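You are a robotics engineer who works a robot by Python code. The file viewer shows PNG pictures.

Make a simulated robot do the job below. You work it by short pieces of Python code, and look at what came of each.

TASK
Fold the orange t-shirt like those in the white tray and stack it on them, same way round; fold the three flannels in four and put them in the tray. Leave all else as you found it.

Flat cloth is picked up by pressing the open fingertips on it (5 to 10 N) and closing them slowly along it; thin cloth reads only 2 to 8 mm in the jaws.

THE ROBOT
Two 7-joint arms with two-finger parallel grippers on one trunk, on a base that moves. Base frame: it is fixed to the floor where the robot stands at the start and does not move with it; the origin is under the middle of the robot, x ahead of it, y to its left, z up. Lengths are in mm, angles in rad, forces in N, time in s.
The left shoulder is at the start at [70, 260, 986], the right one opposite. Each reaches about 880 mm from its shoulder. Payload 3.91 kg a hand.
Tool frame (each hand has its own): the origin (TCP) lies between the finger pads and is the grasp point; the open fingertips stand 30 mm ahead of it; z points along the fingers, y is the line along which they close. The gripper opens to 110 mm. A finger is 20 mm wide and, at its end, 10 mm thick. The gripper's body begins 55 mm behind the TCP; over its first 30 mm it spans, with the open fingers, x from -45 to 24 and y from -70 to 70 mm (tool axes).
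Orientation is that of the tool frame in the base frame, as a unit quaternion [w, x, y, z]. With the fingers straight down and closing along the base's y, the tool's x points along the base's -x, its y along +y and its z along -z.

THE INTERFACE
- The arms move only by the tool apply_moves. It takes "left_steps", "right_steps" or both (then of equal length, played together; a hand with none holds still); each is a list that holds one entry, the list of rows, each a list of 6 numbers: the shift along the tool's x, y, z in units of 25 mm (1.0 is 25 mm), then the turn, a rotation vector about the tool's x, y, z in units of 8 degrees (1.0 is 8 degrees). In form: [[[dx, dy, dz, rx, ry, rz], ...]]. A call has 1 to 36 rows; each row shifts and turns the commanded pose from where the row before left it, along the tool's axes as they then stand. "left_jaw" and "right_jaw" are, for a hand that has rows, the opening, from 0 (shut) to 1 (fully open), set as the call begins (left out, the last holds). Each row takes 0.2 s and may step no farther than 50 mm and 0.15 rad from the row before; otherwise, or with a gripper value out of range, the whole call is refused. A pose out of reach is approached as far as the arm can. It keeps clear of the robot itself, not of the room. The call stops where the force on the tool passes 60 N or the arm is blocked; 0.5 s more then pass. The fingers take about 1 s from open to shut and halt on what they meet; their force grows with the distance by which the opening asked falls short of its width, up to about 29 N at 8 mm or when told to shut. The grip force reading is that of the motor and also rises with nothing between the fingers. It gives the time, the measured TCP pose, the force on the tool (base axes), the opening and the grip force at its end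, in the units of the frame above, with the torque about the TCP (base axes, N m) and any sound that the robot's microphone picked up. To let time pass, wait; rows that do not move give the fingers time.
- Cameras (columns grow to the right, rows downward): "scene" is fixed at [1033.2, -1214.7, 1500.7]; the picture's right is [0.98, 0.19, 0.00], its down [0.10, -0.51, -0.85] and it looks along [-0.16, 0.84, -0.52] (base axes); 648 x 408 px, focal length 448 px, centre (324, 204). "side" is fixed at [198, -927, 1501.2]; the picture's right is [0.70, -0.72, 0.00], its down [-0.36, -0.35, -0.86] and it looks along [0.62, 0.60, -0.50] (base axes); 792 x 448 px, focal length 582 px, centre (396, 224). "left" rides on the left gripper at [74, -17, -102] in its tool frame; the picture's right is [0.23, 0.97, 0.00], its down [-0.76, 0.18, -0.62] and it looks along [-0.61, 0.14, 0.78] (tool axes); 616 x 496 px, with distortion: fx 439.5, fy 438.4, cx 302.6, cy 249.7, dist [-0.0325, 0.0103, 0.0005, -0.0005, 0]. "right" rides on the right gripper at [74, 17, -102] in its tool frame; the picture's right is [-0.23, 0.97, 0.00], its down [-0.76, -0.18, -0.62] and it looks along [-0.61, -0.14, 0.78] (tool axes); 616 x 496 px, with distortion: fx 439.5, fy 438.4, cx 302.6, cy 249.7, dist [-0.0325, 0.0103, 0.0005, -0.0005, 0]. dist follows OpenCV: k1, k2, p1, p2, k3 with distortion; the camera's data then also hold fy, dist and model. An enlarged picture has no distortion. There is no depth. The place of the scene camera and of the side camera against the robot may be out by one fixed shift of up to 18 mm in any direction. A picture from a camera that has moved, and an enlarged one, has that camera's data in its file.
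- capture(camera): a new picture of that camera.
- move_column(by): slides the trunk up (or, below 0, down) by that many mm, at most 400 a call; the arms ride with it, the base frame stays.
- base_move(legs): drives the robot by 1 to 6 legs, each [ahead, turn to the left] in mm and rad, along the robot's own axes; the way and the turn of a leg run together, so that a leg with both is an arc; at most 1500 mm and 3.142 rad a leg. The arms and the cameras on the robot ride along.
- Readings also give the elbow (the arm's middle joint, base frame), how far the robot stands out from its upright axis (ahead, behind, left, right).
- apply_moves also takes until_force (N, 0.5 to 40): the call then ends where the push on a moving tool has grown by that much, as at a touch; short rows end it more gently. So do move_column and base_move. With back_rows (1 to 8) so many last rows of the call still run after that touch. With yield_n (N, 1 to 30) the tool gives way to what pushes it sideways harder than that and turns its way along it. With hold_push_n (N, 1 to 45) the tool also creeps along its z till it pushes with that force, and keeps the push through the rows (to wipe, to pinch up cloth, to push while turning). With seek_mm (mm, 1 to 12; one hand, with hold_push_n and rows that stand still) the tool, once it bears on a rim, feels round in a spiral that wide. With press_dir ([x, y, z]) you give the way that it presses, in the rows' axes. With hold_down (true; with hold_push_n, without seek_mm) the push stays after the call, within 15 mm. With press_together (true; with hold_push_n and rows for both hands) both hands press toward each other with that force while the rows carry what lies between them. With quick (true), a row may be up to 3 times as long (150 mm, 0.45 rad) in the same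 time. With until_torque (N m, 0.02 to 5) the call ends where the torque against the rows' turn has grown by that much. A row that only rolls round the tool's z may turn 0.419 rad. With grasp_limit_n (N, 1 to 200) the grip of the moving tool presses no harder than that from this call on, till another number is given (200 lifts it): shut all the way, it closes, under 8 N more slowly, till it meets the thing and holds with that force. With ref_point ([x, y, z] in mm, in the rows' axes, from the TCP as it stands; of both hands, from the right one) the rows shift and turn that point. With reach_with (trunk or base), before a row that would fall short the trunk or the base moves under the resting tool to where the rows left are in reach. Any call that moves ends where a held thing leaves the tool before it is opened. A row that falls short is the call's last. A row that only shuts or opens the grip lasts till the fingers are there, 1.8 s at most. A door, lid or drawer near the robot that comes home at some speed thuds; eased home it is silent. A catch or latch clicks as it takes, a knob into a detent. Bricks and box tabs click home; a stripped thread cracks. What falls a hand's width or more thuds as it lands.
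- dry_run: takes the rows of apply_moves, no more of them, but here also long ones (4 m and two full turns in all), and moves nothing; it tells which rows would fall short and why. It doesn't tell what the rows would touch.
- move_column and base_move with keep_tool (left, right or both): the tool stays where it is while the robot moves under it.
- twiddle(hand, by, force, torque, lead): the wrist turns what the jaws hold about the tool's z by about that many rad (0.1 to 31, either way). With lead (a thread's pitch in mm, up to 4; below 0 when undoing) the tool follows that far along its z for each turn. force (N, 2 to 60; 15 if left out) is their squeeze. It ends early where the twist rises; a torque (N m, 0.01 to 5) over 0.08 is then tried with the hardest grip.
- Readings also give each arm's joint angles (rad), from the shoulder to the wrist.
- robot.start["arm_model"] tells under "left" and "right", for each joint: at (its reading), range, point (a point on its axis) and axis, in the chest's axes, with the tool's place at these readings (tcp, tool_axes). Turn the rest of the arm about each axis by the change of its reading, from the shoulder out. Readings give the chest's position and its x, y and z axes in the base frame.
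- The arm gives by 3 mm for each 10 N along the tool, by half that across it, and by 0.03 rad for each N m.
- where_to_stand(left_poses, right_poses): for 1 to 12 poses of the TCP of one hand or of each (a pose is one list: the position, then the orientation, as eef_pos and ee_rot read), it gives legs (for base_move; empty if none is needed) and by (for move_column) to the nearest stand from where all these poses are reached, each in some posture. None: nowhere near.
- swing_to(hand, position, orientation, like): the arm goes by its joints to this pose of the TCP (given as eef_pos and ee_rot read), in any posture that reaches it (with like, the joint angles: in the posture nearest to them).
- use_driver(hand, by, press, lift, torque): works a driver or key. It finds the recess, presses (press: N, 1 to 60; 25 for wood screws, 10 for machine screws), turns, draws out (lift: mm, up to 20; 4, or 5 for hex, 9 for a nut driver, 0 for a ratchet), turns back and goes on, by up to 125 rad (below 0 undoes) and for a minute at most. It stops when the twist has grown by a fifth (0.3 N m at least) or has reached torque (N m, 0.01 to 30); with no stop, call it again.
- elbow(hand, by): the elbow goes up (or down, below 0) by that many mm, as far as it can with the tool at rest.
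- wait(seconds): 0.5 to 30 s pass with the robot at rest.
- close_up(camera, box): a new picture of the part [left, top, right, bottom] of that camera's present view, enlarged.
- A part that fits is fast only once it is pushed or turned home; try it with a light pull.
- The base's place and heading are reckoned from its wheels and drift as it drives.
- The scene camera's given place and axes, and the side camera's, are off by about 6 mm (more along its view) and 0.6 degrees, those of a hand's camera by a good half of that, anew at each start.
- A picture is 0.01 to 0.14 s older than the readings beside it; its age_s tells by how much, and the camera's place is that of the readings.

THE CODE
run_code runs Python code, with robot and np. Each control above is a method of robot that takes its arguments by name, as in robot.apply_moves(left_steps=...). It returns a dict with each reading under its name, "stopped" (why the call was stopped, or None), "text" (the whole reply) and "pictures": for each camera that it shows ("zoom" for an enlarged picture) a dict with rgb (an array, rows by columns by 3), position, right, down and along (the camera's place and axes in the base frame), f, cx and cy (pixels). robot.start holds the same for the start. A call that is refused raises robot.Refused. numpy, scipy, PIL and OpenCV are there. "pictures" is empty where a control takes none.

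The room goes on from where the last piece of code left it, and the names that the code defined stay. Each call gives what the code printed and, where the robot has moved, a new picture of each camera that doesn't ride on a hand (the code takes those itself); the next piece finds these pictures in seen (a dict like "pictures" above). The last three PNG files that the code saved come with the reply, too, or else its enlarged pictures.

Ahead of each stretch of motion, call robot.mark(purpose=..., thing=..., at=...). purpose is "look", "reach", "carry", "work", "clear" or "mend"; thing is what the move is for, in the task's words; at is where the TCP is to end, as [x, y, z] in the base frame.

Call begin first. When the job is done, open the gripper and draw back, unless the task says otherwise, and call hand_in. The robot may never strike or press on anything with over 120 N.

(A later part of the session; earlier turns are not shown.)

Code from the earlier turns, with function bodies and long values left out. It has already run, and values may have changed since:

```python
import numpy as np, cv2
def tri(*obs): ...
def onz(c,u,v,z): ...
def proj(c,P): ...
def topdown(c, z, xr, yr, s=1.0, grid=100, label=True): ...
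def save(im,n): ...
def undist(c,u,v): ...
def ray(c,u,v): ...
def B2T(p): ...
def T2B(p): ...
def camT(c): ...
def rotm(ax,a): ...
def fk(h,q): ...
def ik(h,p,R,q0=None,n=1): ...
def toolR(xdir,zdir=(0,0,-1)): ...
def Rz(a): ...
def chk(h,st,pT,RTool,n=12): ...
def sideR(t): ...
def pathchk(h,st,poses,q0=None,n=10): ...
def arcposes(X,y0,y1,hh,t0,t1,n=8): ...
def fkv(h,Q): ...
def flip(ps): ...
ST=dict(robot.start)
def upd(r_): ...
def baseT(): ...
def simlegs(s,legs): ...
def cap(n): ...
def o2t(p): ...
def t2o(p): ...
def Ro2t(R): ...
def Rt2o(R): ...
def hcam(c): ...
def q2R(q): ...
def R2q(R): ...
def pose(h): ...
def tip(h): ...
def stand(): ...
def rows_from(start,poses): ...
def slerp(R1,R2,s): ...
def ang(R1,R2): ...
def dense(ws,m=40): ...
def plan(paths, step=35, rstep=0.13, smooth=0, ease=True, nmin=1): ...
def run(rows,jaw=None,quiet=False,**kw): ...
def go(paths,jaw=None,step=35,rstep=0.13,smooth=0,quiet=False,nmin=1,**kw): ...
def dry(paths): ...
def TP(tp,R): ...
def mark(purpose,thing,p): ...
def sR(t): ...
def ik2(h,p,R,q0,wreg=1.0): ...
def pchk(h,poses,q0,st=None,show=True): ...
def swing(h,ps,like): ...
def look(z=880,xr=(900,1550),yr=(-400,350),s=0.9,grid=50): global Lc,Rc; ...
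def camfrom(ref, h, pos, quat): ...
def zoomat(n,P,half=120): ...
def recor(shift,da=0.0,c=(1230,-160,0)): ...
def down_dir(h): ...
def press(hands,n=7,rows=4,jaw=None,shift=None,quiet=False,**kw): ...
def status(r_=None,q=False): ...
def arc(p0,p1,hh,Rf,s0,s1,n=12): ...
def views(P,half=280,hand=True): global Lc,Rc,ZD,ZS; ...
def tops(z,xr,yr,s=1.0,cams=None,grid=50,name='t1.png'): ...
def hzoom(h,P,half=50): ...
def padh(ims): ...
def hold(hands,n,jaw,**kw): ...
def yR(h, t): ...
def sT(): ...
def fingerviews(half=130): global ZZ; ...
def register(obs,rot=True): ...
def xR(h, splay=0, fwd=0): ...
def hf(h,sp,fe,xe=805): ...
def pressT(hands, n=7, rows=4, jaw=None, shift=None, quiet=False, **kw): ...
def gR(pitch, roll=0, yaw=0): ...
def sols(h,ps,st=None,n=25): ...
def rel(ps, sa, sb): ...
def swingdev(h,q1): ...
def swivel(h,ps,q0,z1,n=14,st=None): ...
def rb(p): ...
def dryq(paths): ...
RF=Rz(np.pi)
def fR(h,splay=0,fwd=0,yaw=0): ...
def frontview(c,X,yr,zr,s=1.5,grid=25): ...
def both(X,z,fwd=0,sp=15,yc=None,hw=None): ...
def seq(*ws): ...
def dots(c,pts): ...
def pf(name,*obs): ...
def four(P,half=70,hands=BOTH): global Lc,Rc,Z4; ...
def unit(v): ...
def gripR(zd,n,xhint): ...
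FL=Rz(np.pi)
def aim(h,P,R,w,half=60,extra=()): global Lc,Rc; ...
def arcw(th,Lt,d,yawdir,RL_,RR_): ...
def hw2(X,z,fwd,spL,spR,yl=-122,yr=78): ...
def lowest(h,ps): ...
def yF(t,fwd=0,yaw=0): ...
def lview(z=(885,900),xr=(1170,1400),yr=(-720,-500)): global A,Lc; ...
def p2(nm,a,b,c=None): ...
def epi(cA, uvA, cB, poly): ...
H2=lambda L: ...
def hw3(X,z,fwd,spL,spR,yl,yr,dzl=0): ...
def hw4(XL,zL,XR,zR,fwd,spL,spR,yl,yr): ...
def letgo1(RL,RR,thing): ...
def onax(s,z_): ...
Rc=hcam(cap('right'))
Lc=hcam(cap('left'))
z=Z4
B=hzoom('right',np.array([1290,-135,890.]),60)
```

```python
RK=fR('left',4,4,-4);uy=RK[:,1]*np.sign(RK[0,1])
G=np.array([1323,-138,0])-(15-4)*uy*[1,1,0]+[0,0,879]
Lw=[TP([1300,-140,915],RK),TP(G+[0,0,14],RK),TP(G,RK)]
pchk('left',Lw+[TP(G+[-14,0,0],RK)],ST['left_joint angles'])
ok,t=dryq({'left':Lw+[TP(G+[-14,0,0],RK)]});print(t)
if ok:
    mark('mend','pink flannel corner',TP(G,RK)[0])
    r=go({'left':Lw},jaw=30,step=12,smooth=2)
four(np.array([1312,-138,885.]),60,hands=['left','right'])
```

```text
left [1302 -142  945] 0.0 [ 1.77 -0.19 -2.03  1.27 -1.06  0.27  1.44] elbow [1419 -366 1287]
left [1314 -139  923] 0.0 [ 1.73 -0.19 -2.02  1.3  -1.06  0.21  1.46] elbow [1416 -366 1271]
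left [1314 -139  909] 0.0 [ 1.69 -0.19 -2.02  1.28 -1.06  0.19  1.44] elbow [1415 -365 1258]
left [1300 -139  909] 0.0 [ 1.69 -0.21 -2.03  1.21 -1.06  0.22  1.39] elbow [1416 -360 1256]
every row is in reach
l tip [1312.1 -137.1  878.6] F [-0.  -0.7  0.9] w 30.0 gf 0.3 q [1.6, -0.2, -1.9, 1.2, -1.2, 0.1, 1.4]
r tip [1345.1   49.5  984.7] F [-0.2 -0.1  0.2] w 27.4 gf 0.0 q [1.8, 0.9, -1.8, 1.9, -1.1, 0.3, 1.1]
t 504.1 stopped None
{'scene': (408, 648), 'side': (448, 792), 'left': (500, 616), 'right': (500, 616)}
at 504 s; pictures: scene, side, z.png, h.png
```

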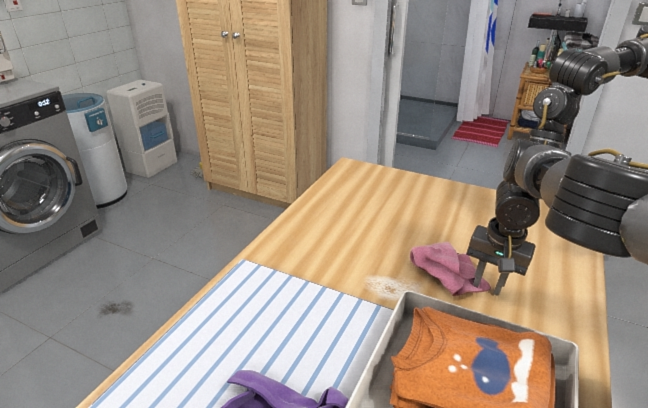

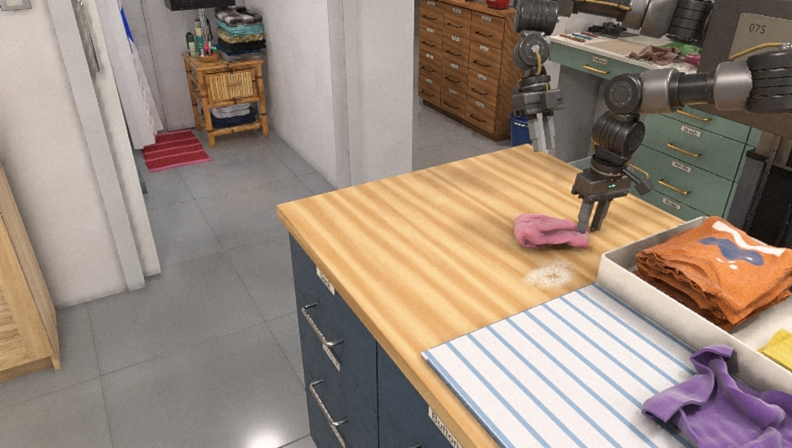

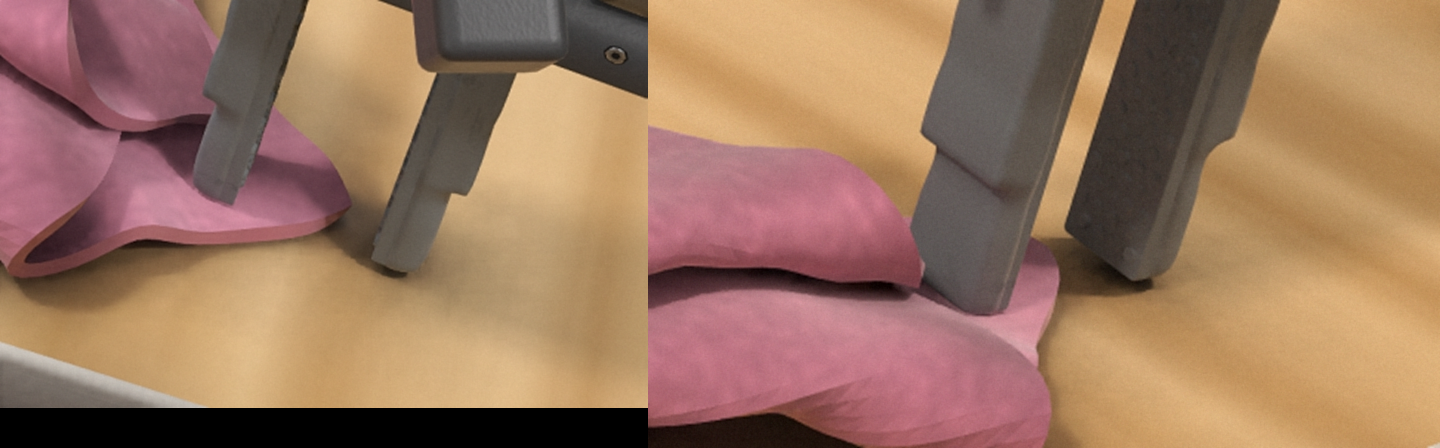

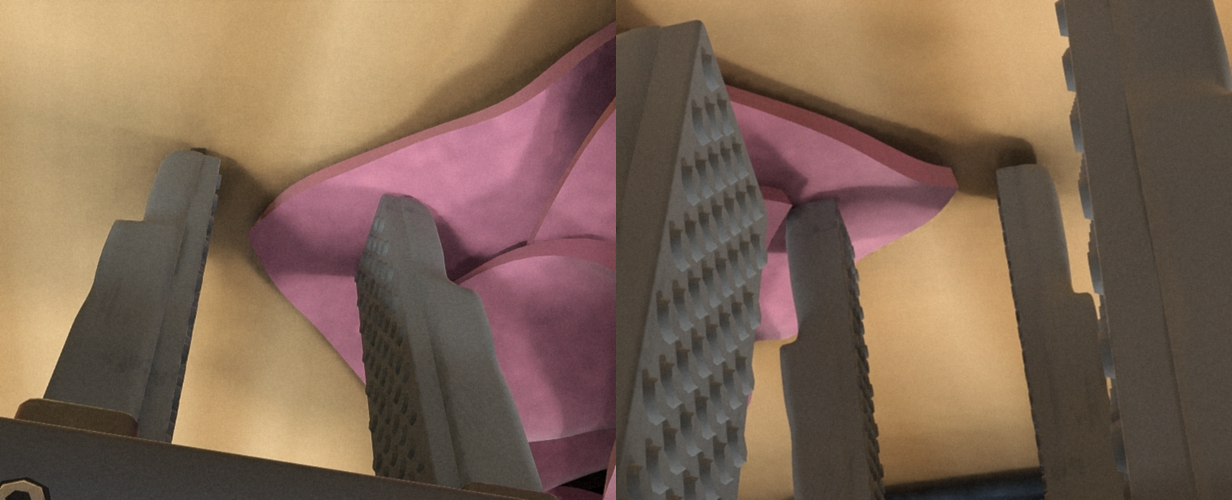

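```python
r=press(['left'],5,rows=3,quiet=True)
r=press(['left'],5,rows=3,jaw=16,shift={'left':-7*uy*[1,1,0]},quiet=True)
r=press(['left'],5,rows=4,jaw=0,shift={'left':-6*uy*[1,1,0]})
if ST['left_gripper_width']>1.5:
    Lw=[TP(tip('left')+[-5,-3,70],RK),TP([1275,-145,1090],fR('left',6,6,-2)),TP([1270,-160,1265],fR('left',7,8,0))]
    Rw=[TP([1350,70,1020],fR('right',40,0,-5)),TP([1355,70,1050],fR('right',60,0,-15)),TP([1360,50,1065],fR('right',80,0,-25))]
    ok,t=dryq({'left':Lw,'right':Rw});print(t);pchk('right',Rw,ST['right_joint angles'])
    if ok:
        mark('carry','pink flannel',Lw[-1][0])
        r=go({'left':Lw,'right':Rw},jaw={'right':22},step=22,smooth=6);robot.wait(seconds=2)
        print(o2t(ST['right_elbow']).round(0))
four(np.array([1270,-160,1100.]),200,hands=['left','right'])
```

```text
l tip [1299.7 -136.2  877.6] F [ 2.  -0.4  4.7] w 4.0 gf 6.6 q [1.6, -0.2, -1.9, 1.2, -1.2, 0.1, 1.3]
r tip [1345.7   49.5  985. ] F [-0.1 -0.   0.3] w 27.4 gf 0.0 q [1.8, 0.9, -1.8, 1.9, -1.1, 0.3, 1.1]
t 507.0 stopped None
every row is in reach
right [1352   89 1043] 0.0 [ 1.76  1.1  -1.75  1.9  -0.94  0.49  1.05] elbow [1582  381 1260]
right [1362   95 1065] 0.0 [ 1.61  1.31 -1.71  1.99 -0.54  0.52  1.19] elbow [1651  415 1229]
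right [1372   77 1070] 0.0 [ 1.38  1.4  -1.78  2.11  0.03  0.39  1.25] elbow [1685  425 1204]
l tip [1269.7 -158.3 1263.3] F [ 0.5 -0.8 -0.3] w 4.0 gf 6.1 q [2.4, -0.3, -2.2, 0.9, -1.2, 1.1, 1.2]
r tip [1358.9   49.8 1065.1] F [-0.2 -0.1  0.4] w 22.4 gf 0.2 q [1.3, 1.4, -1.7, 2.1, 0.0, 0.4, 1.2]
t 511.3 stopped None
[1686.  426. 1200.]
{'scene': (408, 648), 'side': (448, 792), 'left': (500, 616), 'right': (500, 616)}
at 513 s; pictures: scene, side, z.png, h.png
```

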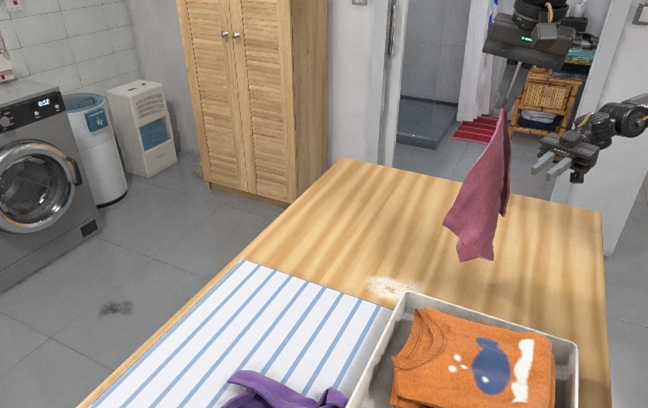

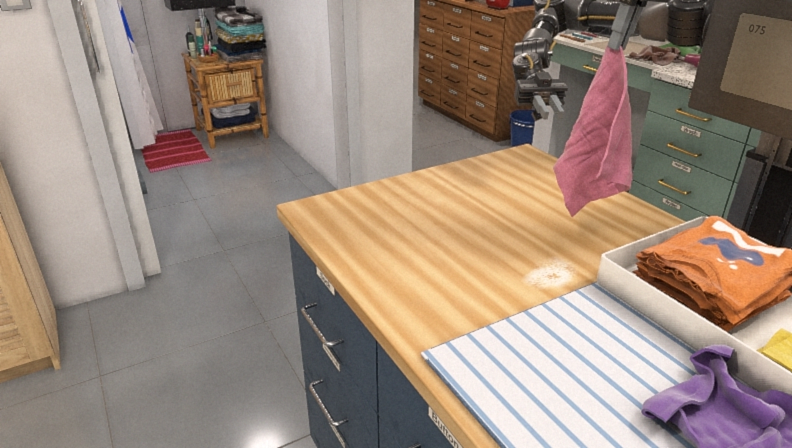

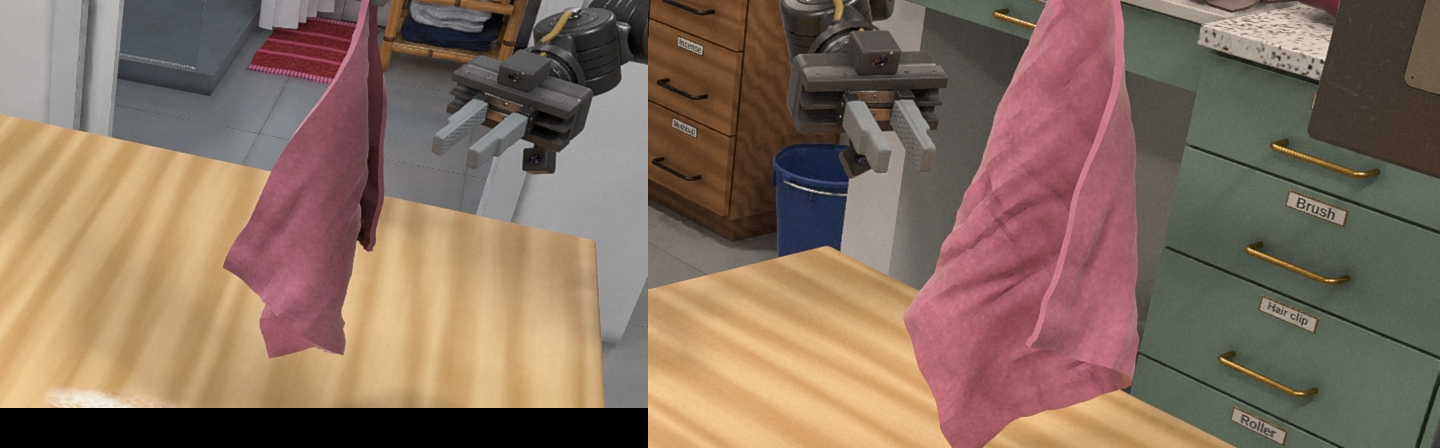

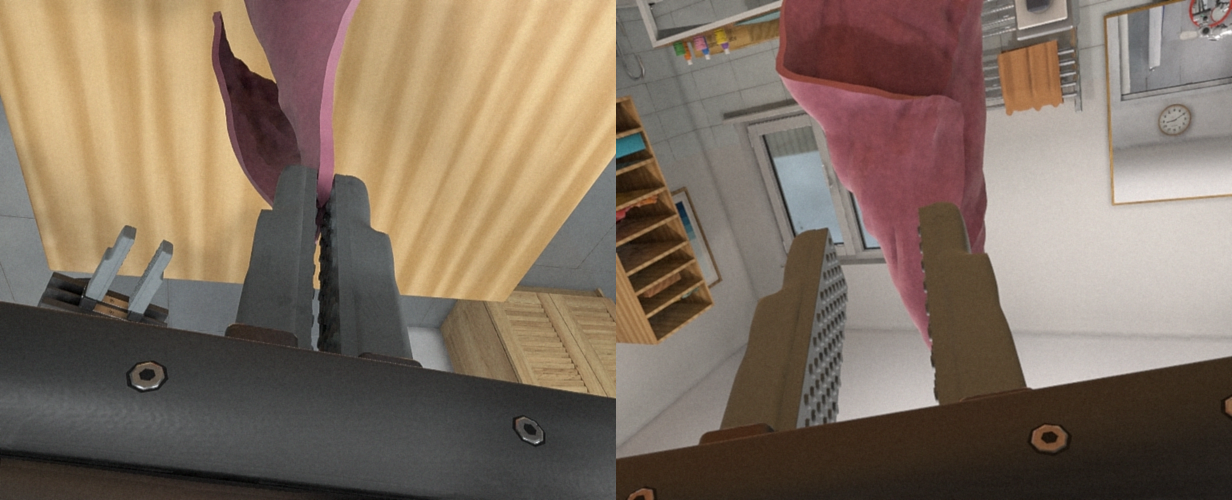

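```python
z=Z4
Bp=pf('B',(z['left'],218,12),(z['scene'],370,250),(z['right'],958-616,100));pf('B h',(z['left'],218,12),(z['right'],958-616,100))
Dp=pf('D',(z['scene'],224,266),(z['side'],1030-648,347))
pf('D bend',(z['scene'],343,352),(z['side'],1132-648,380))
pf('C',(z['scene'],270,358),(z['side'],955-648,447))
pf('B bend',(z['right'],778-616,68),(z['side'],905-648,318))
B=hzoom('right',Bp+[-20,10,10],80);Lb=hzoom('left',Bp+[-20,10,10],70)
save(padh([Lb['rgb'],B['rgb']]),'h.png')
```

```text
B [1311. -143. 1056.] [3.8, 3.4, 2.8]
B h [1311. -144. 1054.] [2.6, 2.6]
D [1213. -212. 1055.] [2.1, 2.1]
D bend [1309. -216. 1010.] [1.4, 1.4]
C [1253. -138.  934.] [4.1, 4.1]
B bend [1237.  -90. 1017.] [0.1, 0.1]
at 516 s; pictures: h.png
```

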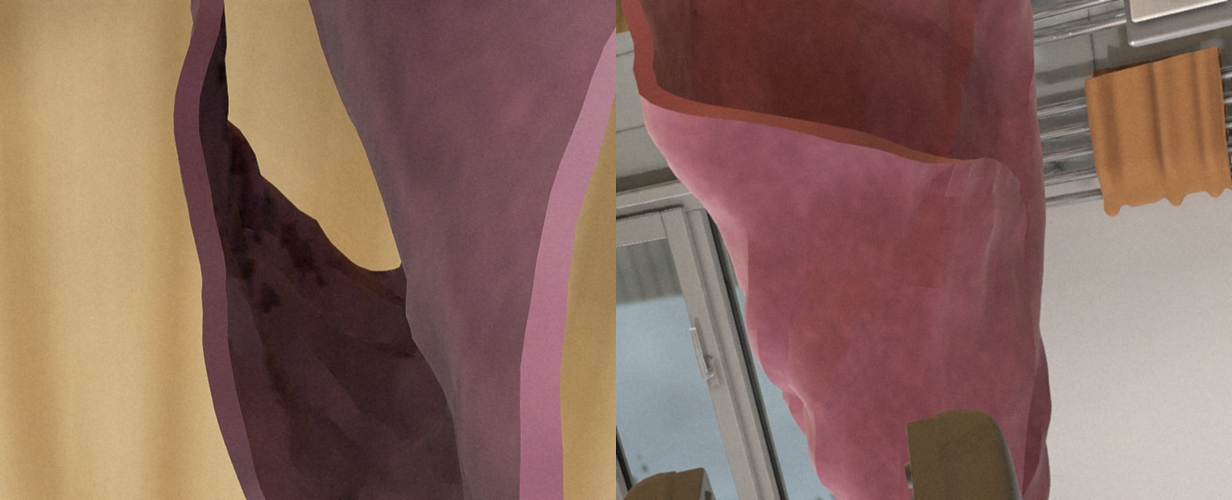

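```python
status()
print(stand())
views(np.array([1270,-158,1080.]),230)
S0=cap('scene');D0=cap('side')
save(padh([S0['rgb'],D0['rgb']]),'t1.png')
print(RF)
```

```text
l tip [1269.7 -158.3 1263.3] F [ 0.5 -0.8 -0.3] w 4.0 gf 6.1 q [2.4, -0.3, -2.2, 0.9, -1.2, 1.1, 1.2]
r tip [1358.9   49.8 1065.1] F [-0.2 -0.1  0.4] w 22.4 gf 0.2 q [1.3, 1.4, -1.7, 2.1, 0.0, 0.4, 1.2]

(np.float64(1849.0559542981287), np.float64(-201.6625112771672), np.float64(180.31018367238275), np.float64(1227.0))
[[-1.0000000e+00 -1.2246468e-16  0.0000000e+00]
 [ 1.2246468e-16 -1.0000000e+00  0.0000000e+00]
 [ 0.0000000e+00  0.0000000e+00  1.0000000e+00]]
at 519 s; pictures: z.png, h.png, t1.png
```

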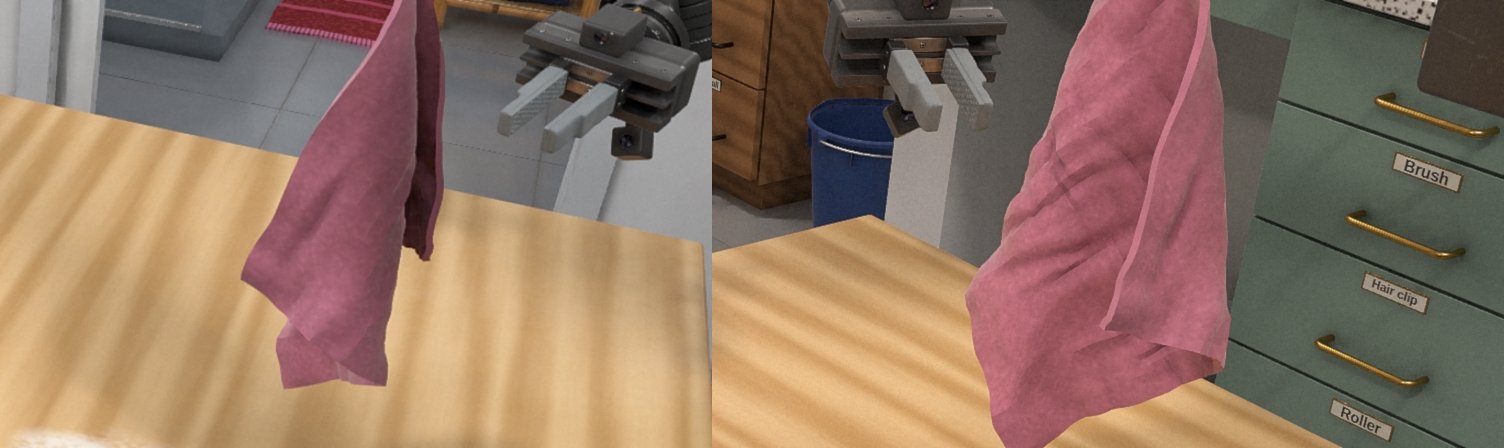

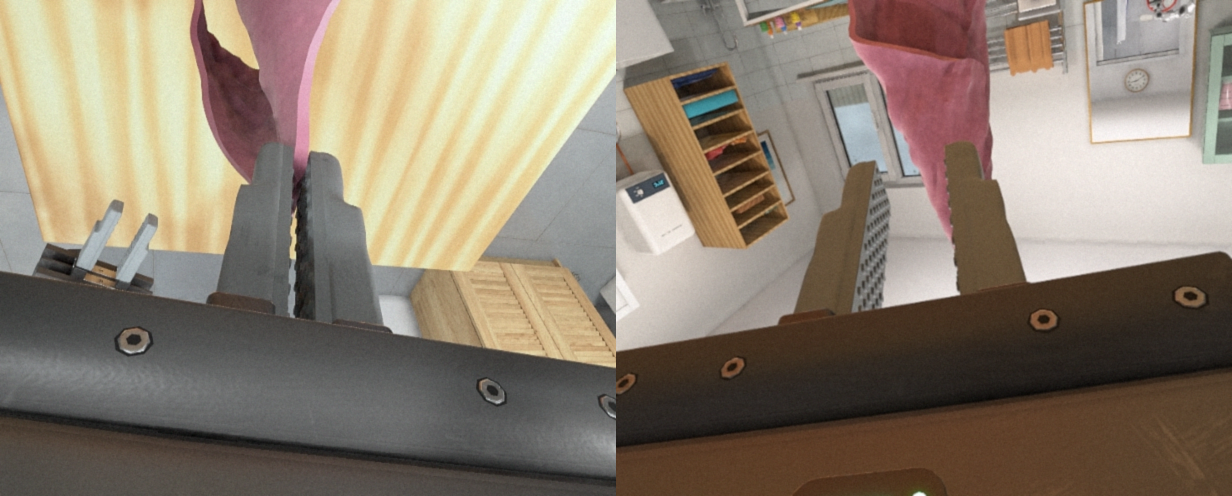

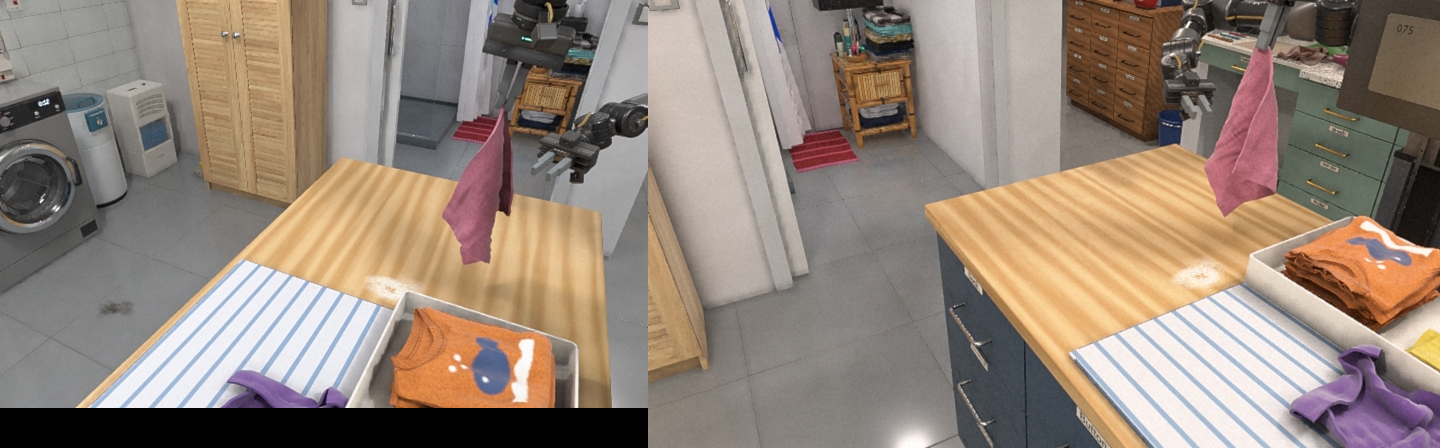

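```python
RL0=pose('left')[1];Lt=tip('left')
print([j['range'] for j in robot.start['arm_model']['left']['joints']] if 'joints' in robot.start['arm_model']['left'] else robot.start['arm_model']['left'].keys())
path=[TP(Lt,RL0@Rz(np.radians(a))) for a in (35,70,105,140)]
pchk('left',path+[TP([1335,-170,1160],fR('left',45,0)@FL)],ST['left_joint angles'])
print(dryq({'left':path}))
```

```text
dict_keys(['at', 'range', 'point', 'axis', 'slides', 'tcp', 'tool_axes'])
left [1274 -162 1293] 0.1 [ 2.44 -0.27 -2.27  0.96 -1.04  1.12  0.72] elbow [1534 -340 1488]
left [1274 -162 1293] 0.1 [ 2.44 -0.27 -2.27  0.96 -1.04  1.12  0.11] elbow [1534 -340 1488]
left [1274 -162 1293] 0.1 [ 2.44 -0.27 -2.27  0.96 -1.04  1.12 -0.51] elbow [1534 -340 1488]
left [1274 -162 1293] 0.1 [ 2.44 -0.27 -2.27  0.96 -1.04  1.12 -1.12] elbow [1534 -340 1488]
left [1335 -191 1181] 0.0 [ 2.13  0.4  -1.98  1.81 -0.4   0.45 -1.37] elbow [1470 -585 1407]
(True, 'every row is in reach')
at 520 s; pictures: scene, side
```

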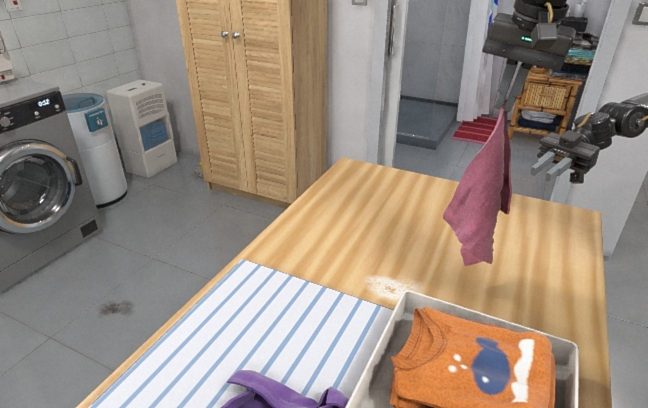

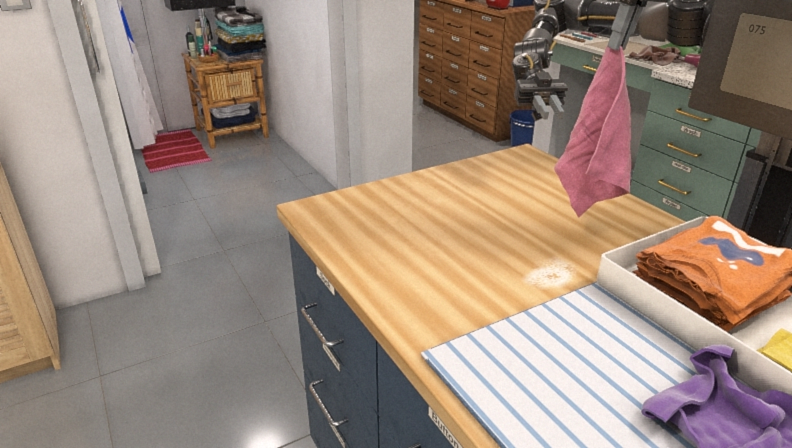

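```python
RRp=fR('right',90,0,-50)
p0,R0=pose('right');t0=tip('right');t1=np.array([1345,-18,1066.])
ws=[{'left':TP(Lt,RL0@Rz(np.radians(140*s))),'right':TP(t0+(t1-t0)*s,slerp(R0,RRp,s))} for s in (0.25,0.5,0.75,1)]
pchk('right',[w['right'] for w in ws],ST['right_joint angles'])
ok,t=dryq(seq(*ws));print(t)
if ok:
    mark('reach','pink flannel, second corner',ws[-1]['right'][0])
    go(seq(*ws),jaw={'right':38},rstep=0.11)
    views(np.array([1275,-120,1080.]),200)
```

```text
right [1371   58 1069] 0.0 [ 1.27  1.38 -1.72  2.2   0.13  0.2   1.22] elbow [1681  423 1193]
right [1370   40 1068] 0.0 [ 1.21  1.34 -1.74  2.27  0.27  0.01  1.16] elbow [1669  419 1181]
right [1369   21 1067] 0.0 [ 1.1   1.27 -1.72  2.34  0.41 -0.18  1.05] elbow [1653  410 1159]
right [1368    1 1066] 0.0 [ 0.88  1.17 -1.55  2.39  0.53 -0.35  0.89] elbow [1641  394 1116]
every row is in reach
l tip [1269.9 -157.9 1263.1] F [ 0.1 -0.7 -0.5] w 4.0 gf 6.3 q [2.5, -0.2, -2.4, 1.1, -0.6, 1.1, -0.8]
r tip [1345.1  -17.3 1065.6] F [0.  0.2 0.2] w 38.3 gf 0.0 q [1.0, 1.2, -1.8, 2.4, 0.6, -0.3, 0.9]
t 524.8 stopped None
at 525 s; pictures: scene, side, z.png, h.png
```

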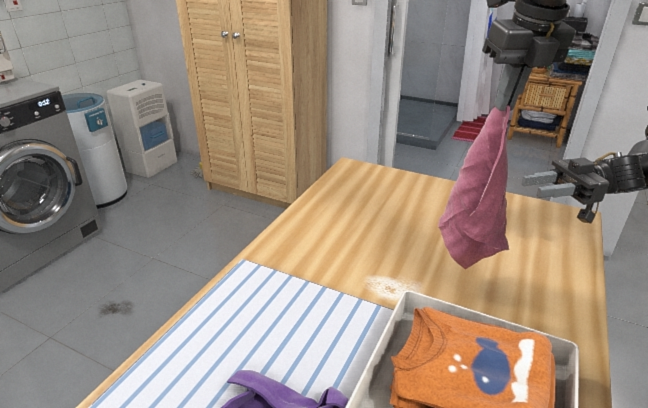

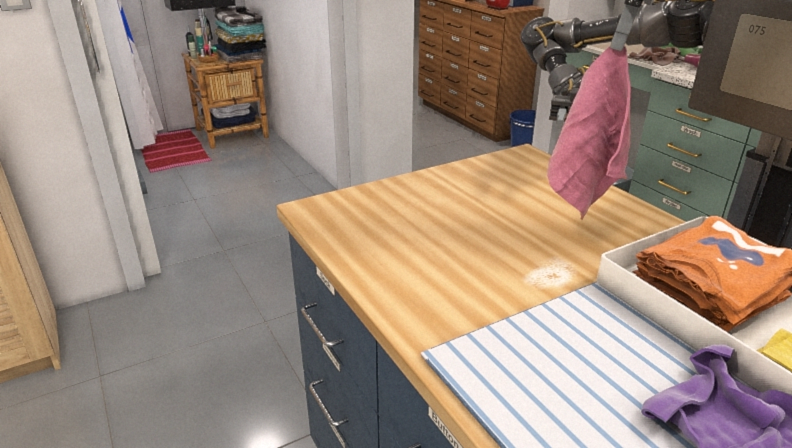

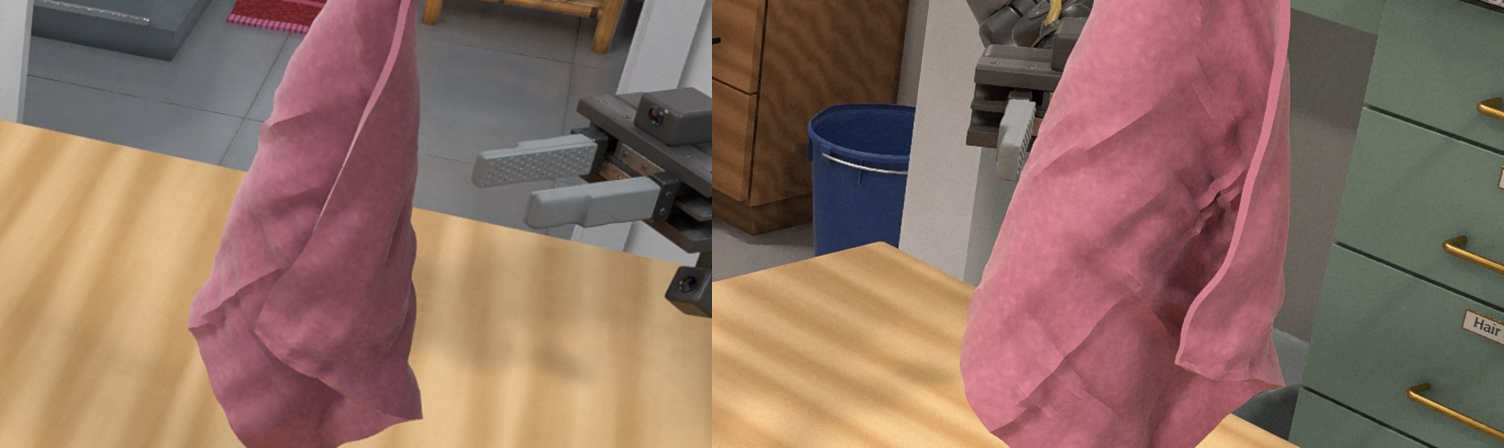

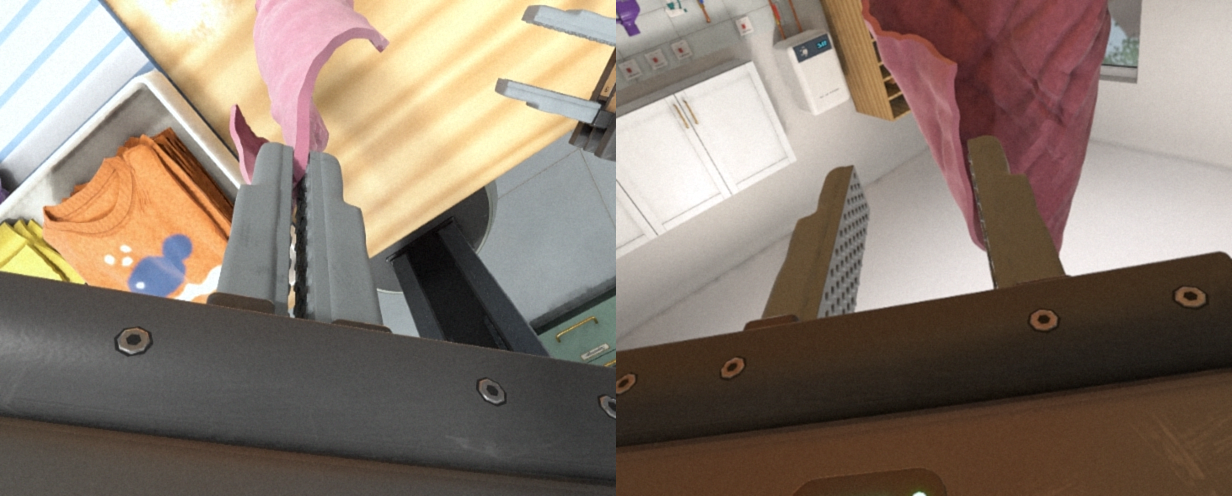

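```python
pf('D',(Lc,386,45),(Rc,342,66))
import time
time.sleep(2)
Lc,Rc=hcam(cap('left')),hcam(cap('right'))
save(np.hstack([Lc['rgb'],Rc['rgb']]),'t1.png')
four(np.array([1270,-85,1055.]),70)
```

```text
D [1284.  -92. 1059.] [4.6, 4.6]
{'scene': (408, 648), 'side': (448, 792), 'left': (500, 616), 'right': (500, 616)}
at 528 s; pictures: t1.png, z.png, h.png
```

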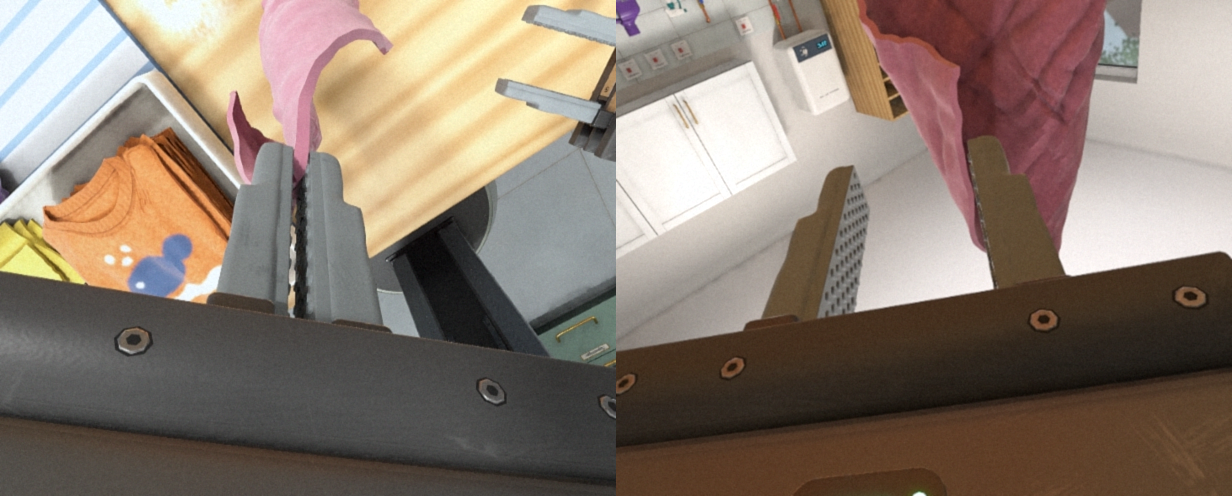

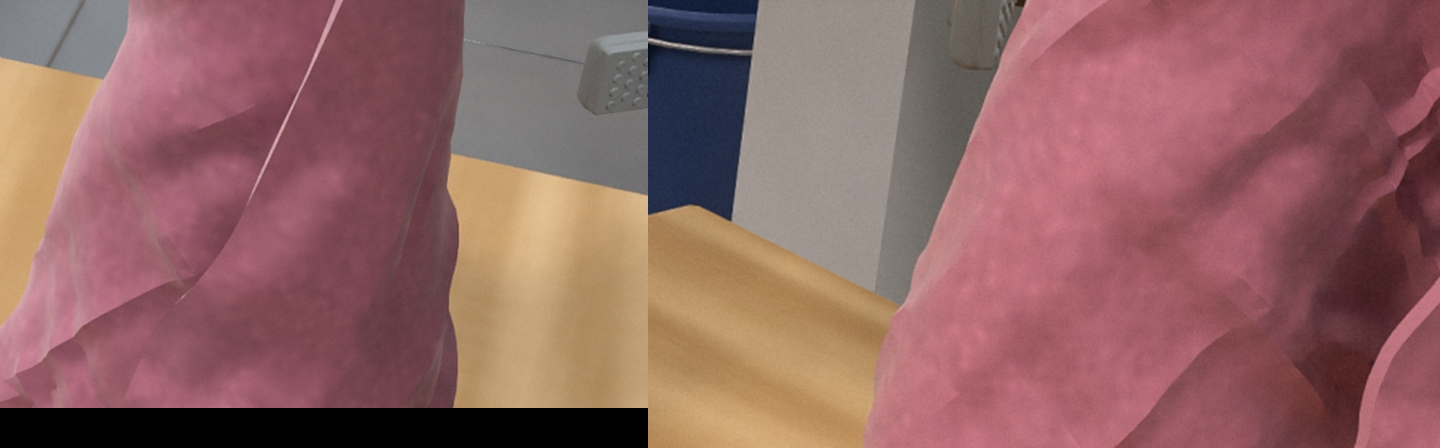

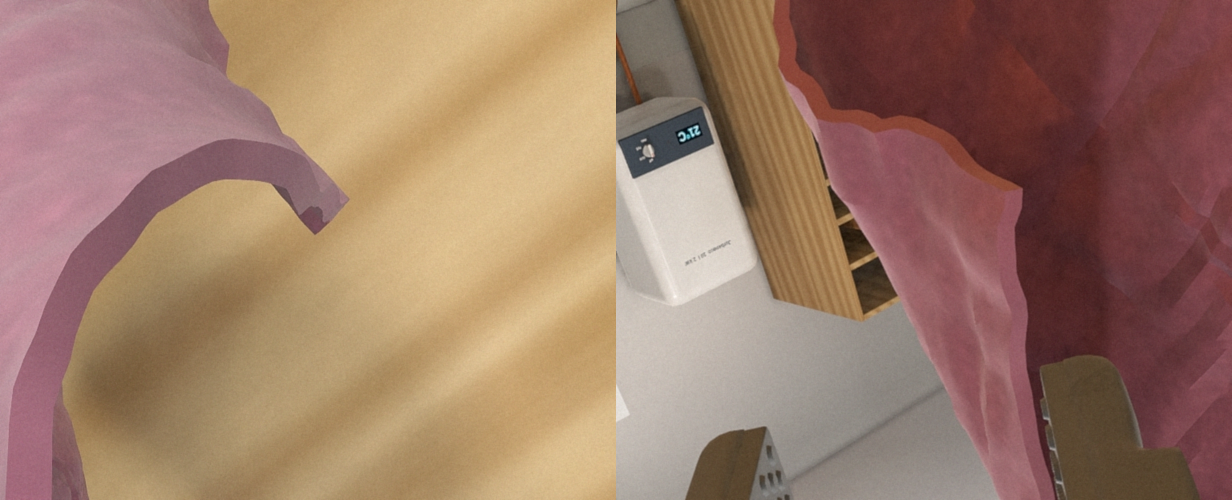

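```python
a,b=Z4['left'],Z4['right']
Dp=pf('D',(a,335,216),(b,403,190))
topR=[(403,190),(396,250),(400,310),(408,400),(418,495)]
for uv in [(290,172),(235,160),(150,190),(90,265),(50,360)]:
    print('top',uv,epi(a,uv,b,topR))
botR=[(403,190),(360,168),(325,135),(290,122),(250,122),(215,110),(170,65),(168,0)]
for uv in [(320,172),(285,135),(255,100),(228,78),(228,45)]:
    print('bot',uv,epi(a,uv,b,botR))
```

```text
D [1287.  -91. 1059.] [3.3, 3.3]
top (290, 172) (array([1263., -102., 1145.]), 1.4, array([418., 490.]))
top (235, 160) (array([1256., -108., 1151.]), 1.2, array([418., 490.]))
top (150, 190) (array([1256., -117., 1089.]), 0.0, array([397., 268.]))
top (90, 265) (array([1257., -129., 1074.]), 5.5, array([403., 190.]))
top (50, 360) (array([1248., -134., 1167.]), 14.6, array([418., 490.]))
bot (320, 172) (array([1278.,  -85., 1045.]), 0.0, array([322., 134.]))
bot (285, 135) (array([1268.,  -87., 1045.]), 0.0, array([297., 125.]))
bot (255, 100) (array([1259.,  -88., 1045.]), 0.1, array([276., 122.]))
bot (228, 78) (array([1252.,  -90., 1046.]), 0.1, array([266., 122.]))
bot (228, 45) (array([1247.,  -87., 1044.]), 0.0, array([238., 118.]))
at 528 s; pictures: none, as the robot has not moved
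```

```python
print(onz(a,335,216,1059).round(0))
for uv,zs in [((290,172),(1062,1070,1080)),((235,160),(1075,1090,1105)),((150,190),(1100,1115,1130)),((90,265),(1130,1145,1160))]:
    for z in zs:
        p=onz(a,*uv,z);print(uv,p.round(0),np.round(proj(b,p)))
print('bottom')
for uv in [(320,172),(285,135),(255,100),(228,78)]:
    for z in (1035,1045,1055):
        p=onz(a,*uv,z);print(uv,p.round(0),np.round(proj(b,p)))
# check on right fingers seen in left camera
p,R=pose('right');w=ST['right_gripper_width']
for s in(1,-1):
    print(np.round(proj(Lc,p+30*R[:,2]+s*(w/2+5)*R[:,1]-10*R[:,0])))
print(R.round(2))
```

```text
[1285.  -88. 1059.]
(290, 172) [1272.  -92. 1062.] [345. 202.]
(290, 172) [1271.  -92. 1070.] [352. 236.]
(290, 172) [1270.  -93. 1080.] [361. 277.]
(235, 160) [1262. -100. 1075.] [356. 241.]
(235, 160) [1261. -102. 1090.] [368. 299.]
(235, 160) [1259. -103. 1105.] [379. 352.]
(150, 190) [1255. -117. 1100.] [403. 307.]
(150, 190) [1253. -118. 1115.] [411. 358.]
(150, 190) [1252. -118. 1130.] [419. 406.]
(90, 265) [1255. -133. 1130.] [462. 385.]
(90, 265) [1254. -132. 1145.] [465. 431.]
(90, 265) [1252. -132. 1160.] [468. 474.]
bottom
(320, 172) [1280.  -83. 1035.] [310.  80.]
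(320, 172) [1278.  -85. 1045.] [321. 132.]
(320, 172) [1277.  -86. 1055.] [332. 180.]
(285, 135) [1269.  -86. 1035.] [284.  76.]
(285, 135) [1268.  -87. 1045.] [297. 127.]
(285, 135) [1267.  -88. 1055.] [309. 174.]
(255, 100) [1260.  -87. 1035.] [262.  74.]
(255, 100) [1259.  -88. 1045.] [275. 123.]
(255, 100) [1258.  -89. 1055.] [288. 169.]
(228, 78) [1253.  -89. 1035.] [250.  71.]
(228, 78) [1252.  -90. 1045.] [264. 119.]
(228, 78) [1251.  -91. 1055.] [278. 164.]
[511.  94.]
[540.  22.]
[[ 0.    0.64 -0.77]
 [-0.   -0.77 -0.64]
 [-1.    0.   -0.  ]]
at 528 s; pictures: none, as the robot has not moved
```

```python
RRg=fR('right',90,0,-60);G=np.array([1265,-95,1064.])
w=[TP(G-52*RRg[:,2],RRg),TP(G,RRg)]
pchk('right',w,ST['right_joint angles'])
ok,t=dryq({'right':w});print(t)
if ok:
    mark('reach','pink flannel, second corner',w[-1][0])
    go({'right':w},step=18,smooth=3)
    four(G,60)
```

```text
right [1336  -54 1064] 0.0 [ 0.78  0.86 -1.44  2.38  0.73 -0.69  0.59] elbow [1584  324 1037]
right [1291  -80 1064] 0.0 [ 0.96  0.78 -1.57  2.23  0.7  -0.7   0.73] elbow [1538  300 1060]
every row is in reach
l tip [1269.9 -158.3 1262.8] F [ 0.4 -0.6 -0.4] w 4.0 gf 6.5 q [2.5, -0.2, -2.4, 1.1, -0.6, 1.1, -0.8]
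r tip [1265.1  -96.2 1064.3] F [-0.1  0.2  0.3] w 38.3 gf 0.0 q [1.0, 0.8, -1.7, 2.2, 0.8, -0.7, 0.7]
t 529.5 stopped None
{'scene': (408, 648), 'side': (448, 792), 'left': (500, 616), 'right': (500, 616)}
at 530 s; pictures: scene, side, z.png, h.png
```

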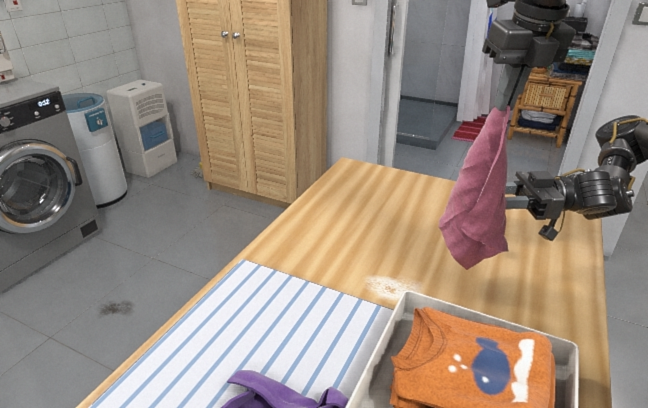

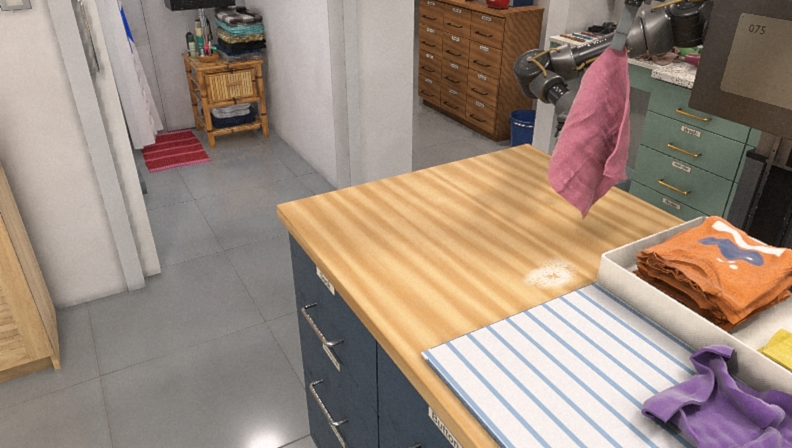

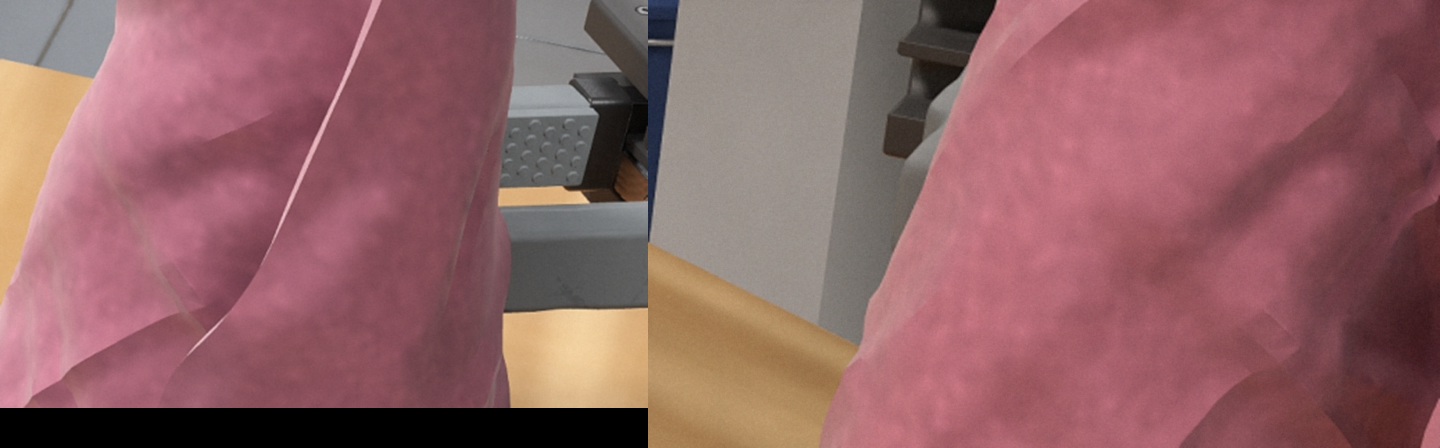

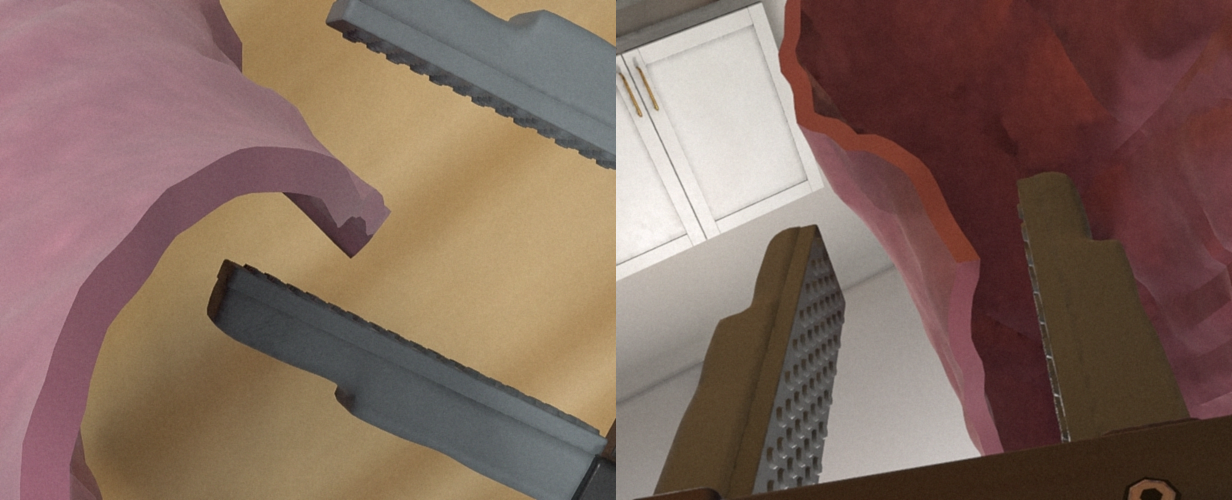

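```python
hold(['right'],1,0)
four(G,70)
print(np.linalg.norm(tip('left')-tip('right')))
```

```text
l tip [1270.  -158.3 1262.9] F [ 0.2 -0.5 -0.3] w 4.0 gf 6.8 q [2.5, -0.2, -2.4, 1.1, -0.6, 1.1, -0.8]
r tip [1265.1  -95.6 1064.2] F [0.2 0.1 0.2] w 3.0 gf 28.7 q [1.0, 0.8, -1.7, 2.2, 0.8, -0.7, 0.7]
t 531.7 stopped None | left_mean force: [0.14, -0.65, -0.26] / right_mean force: [0.07, 0.17, 0.3]
{'scene': (408, 648), 'side': (448, 792), 'left': (500, 616), 'right': (500, 616)}
208.38156281617503
at 532 s; pictures: scene, side, z.png, h.png
```

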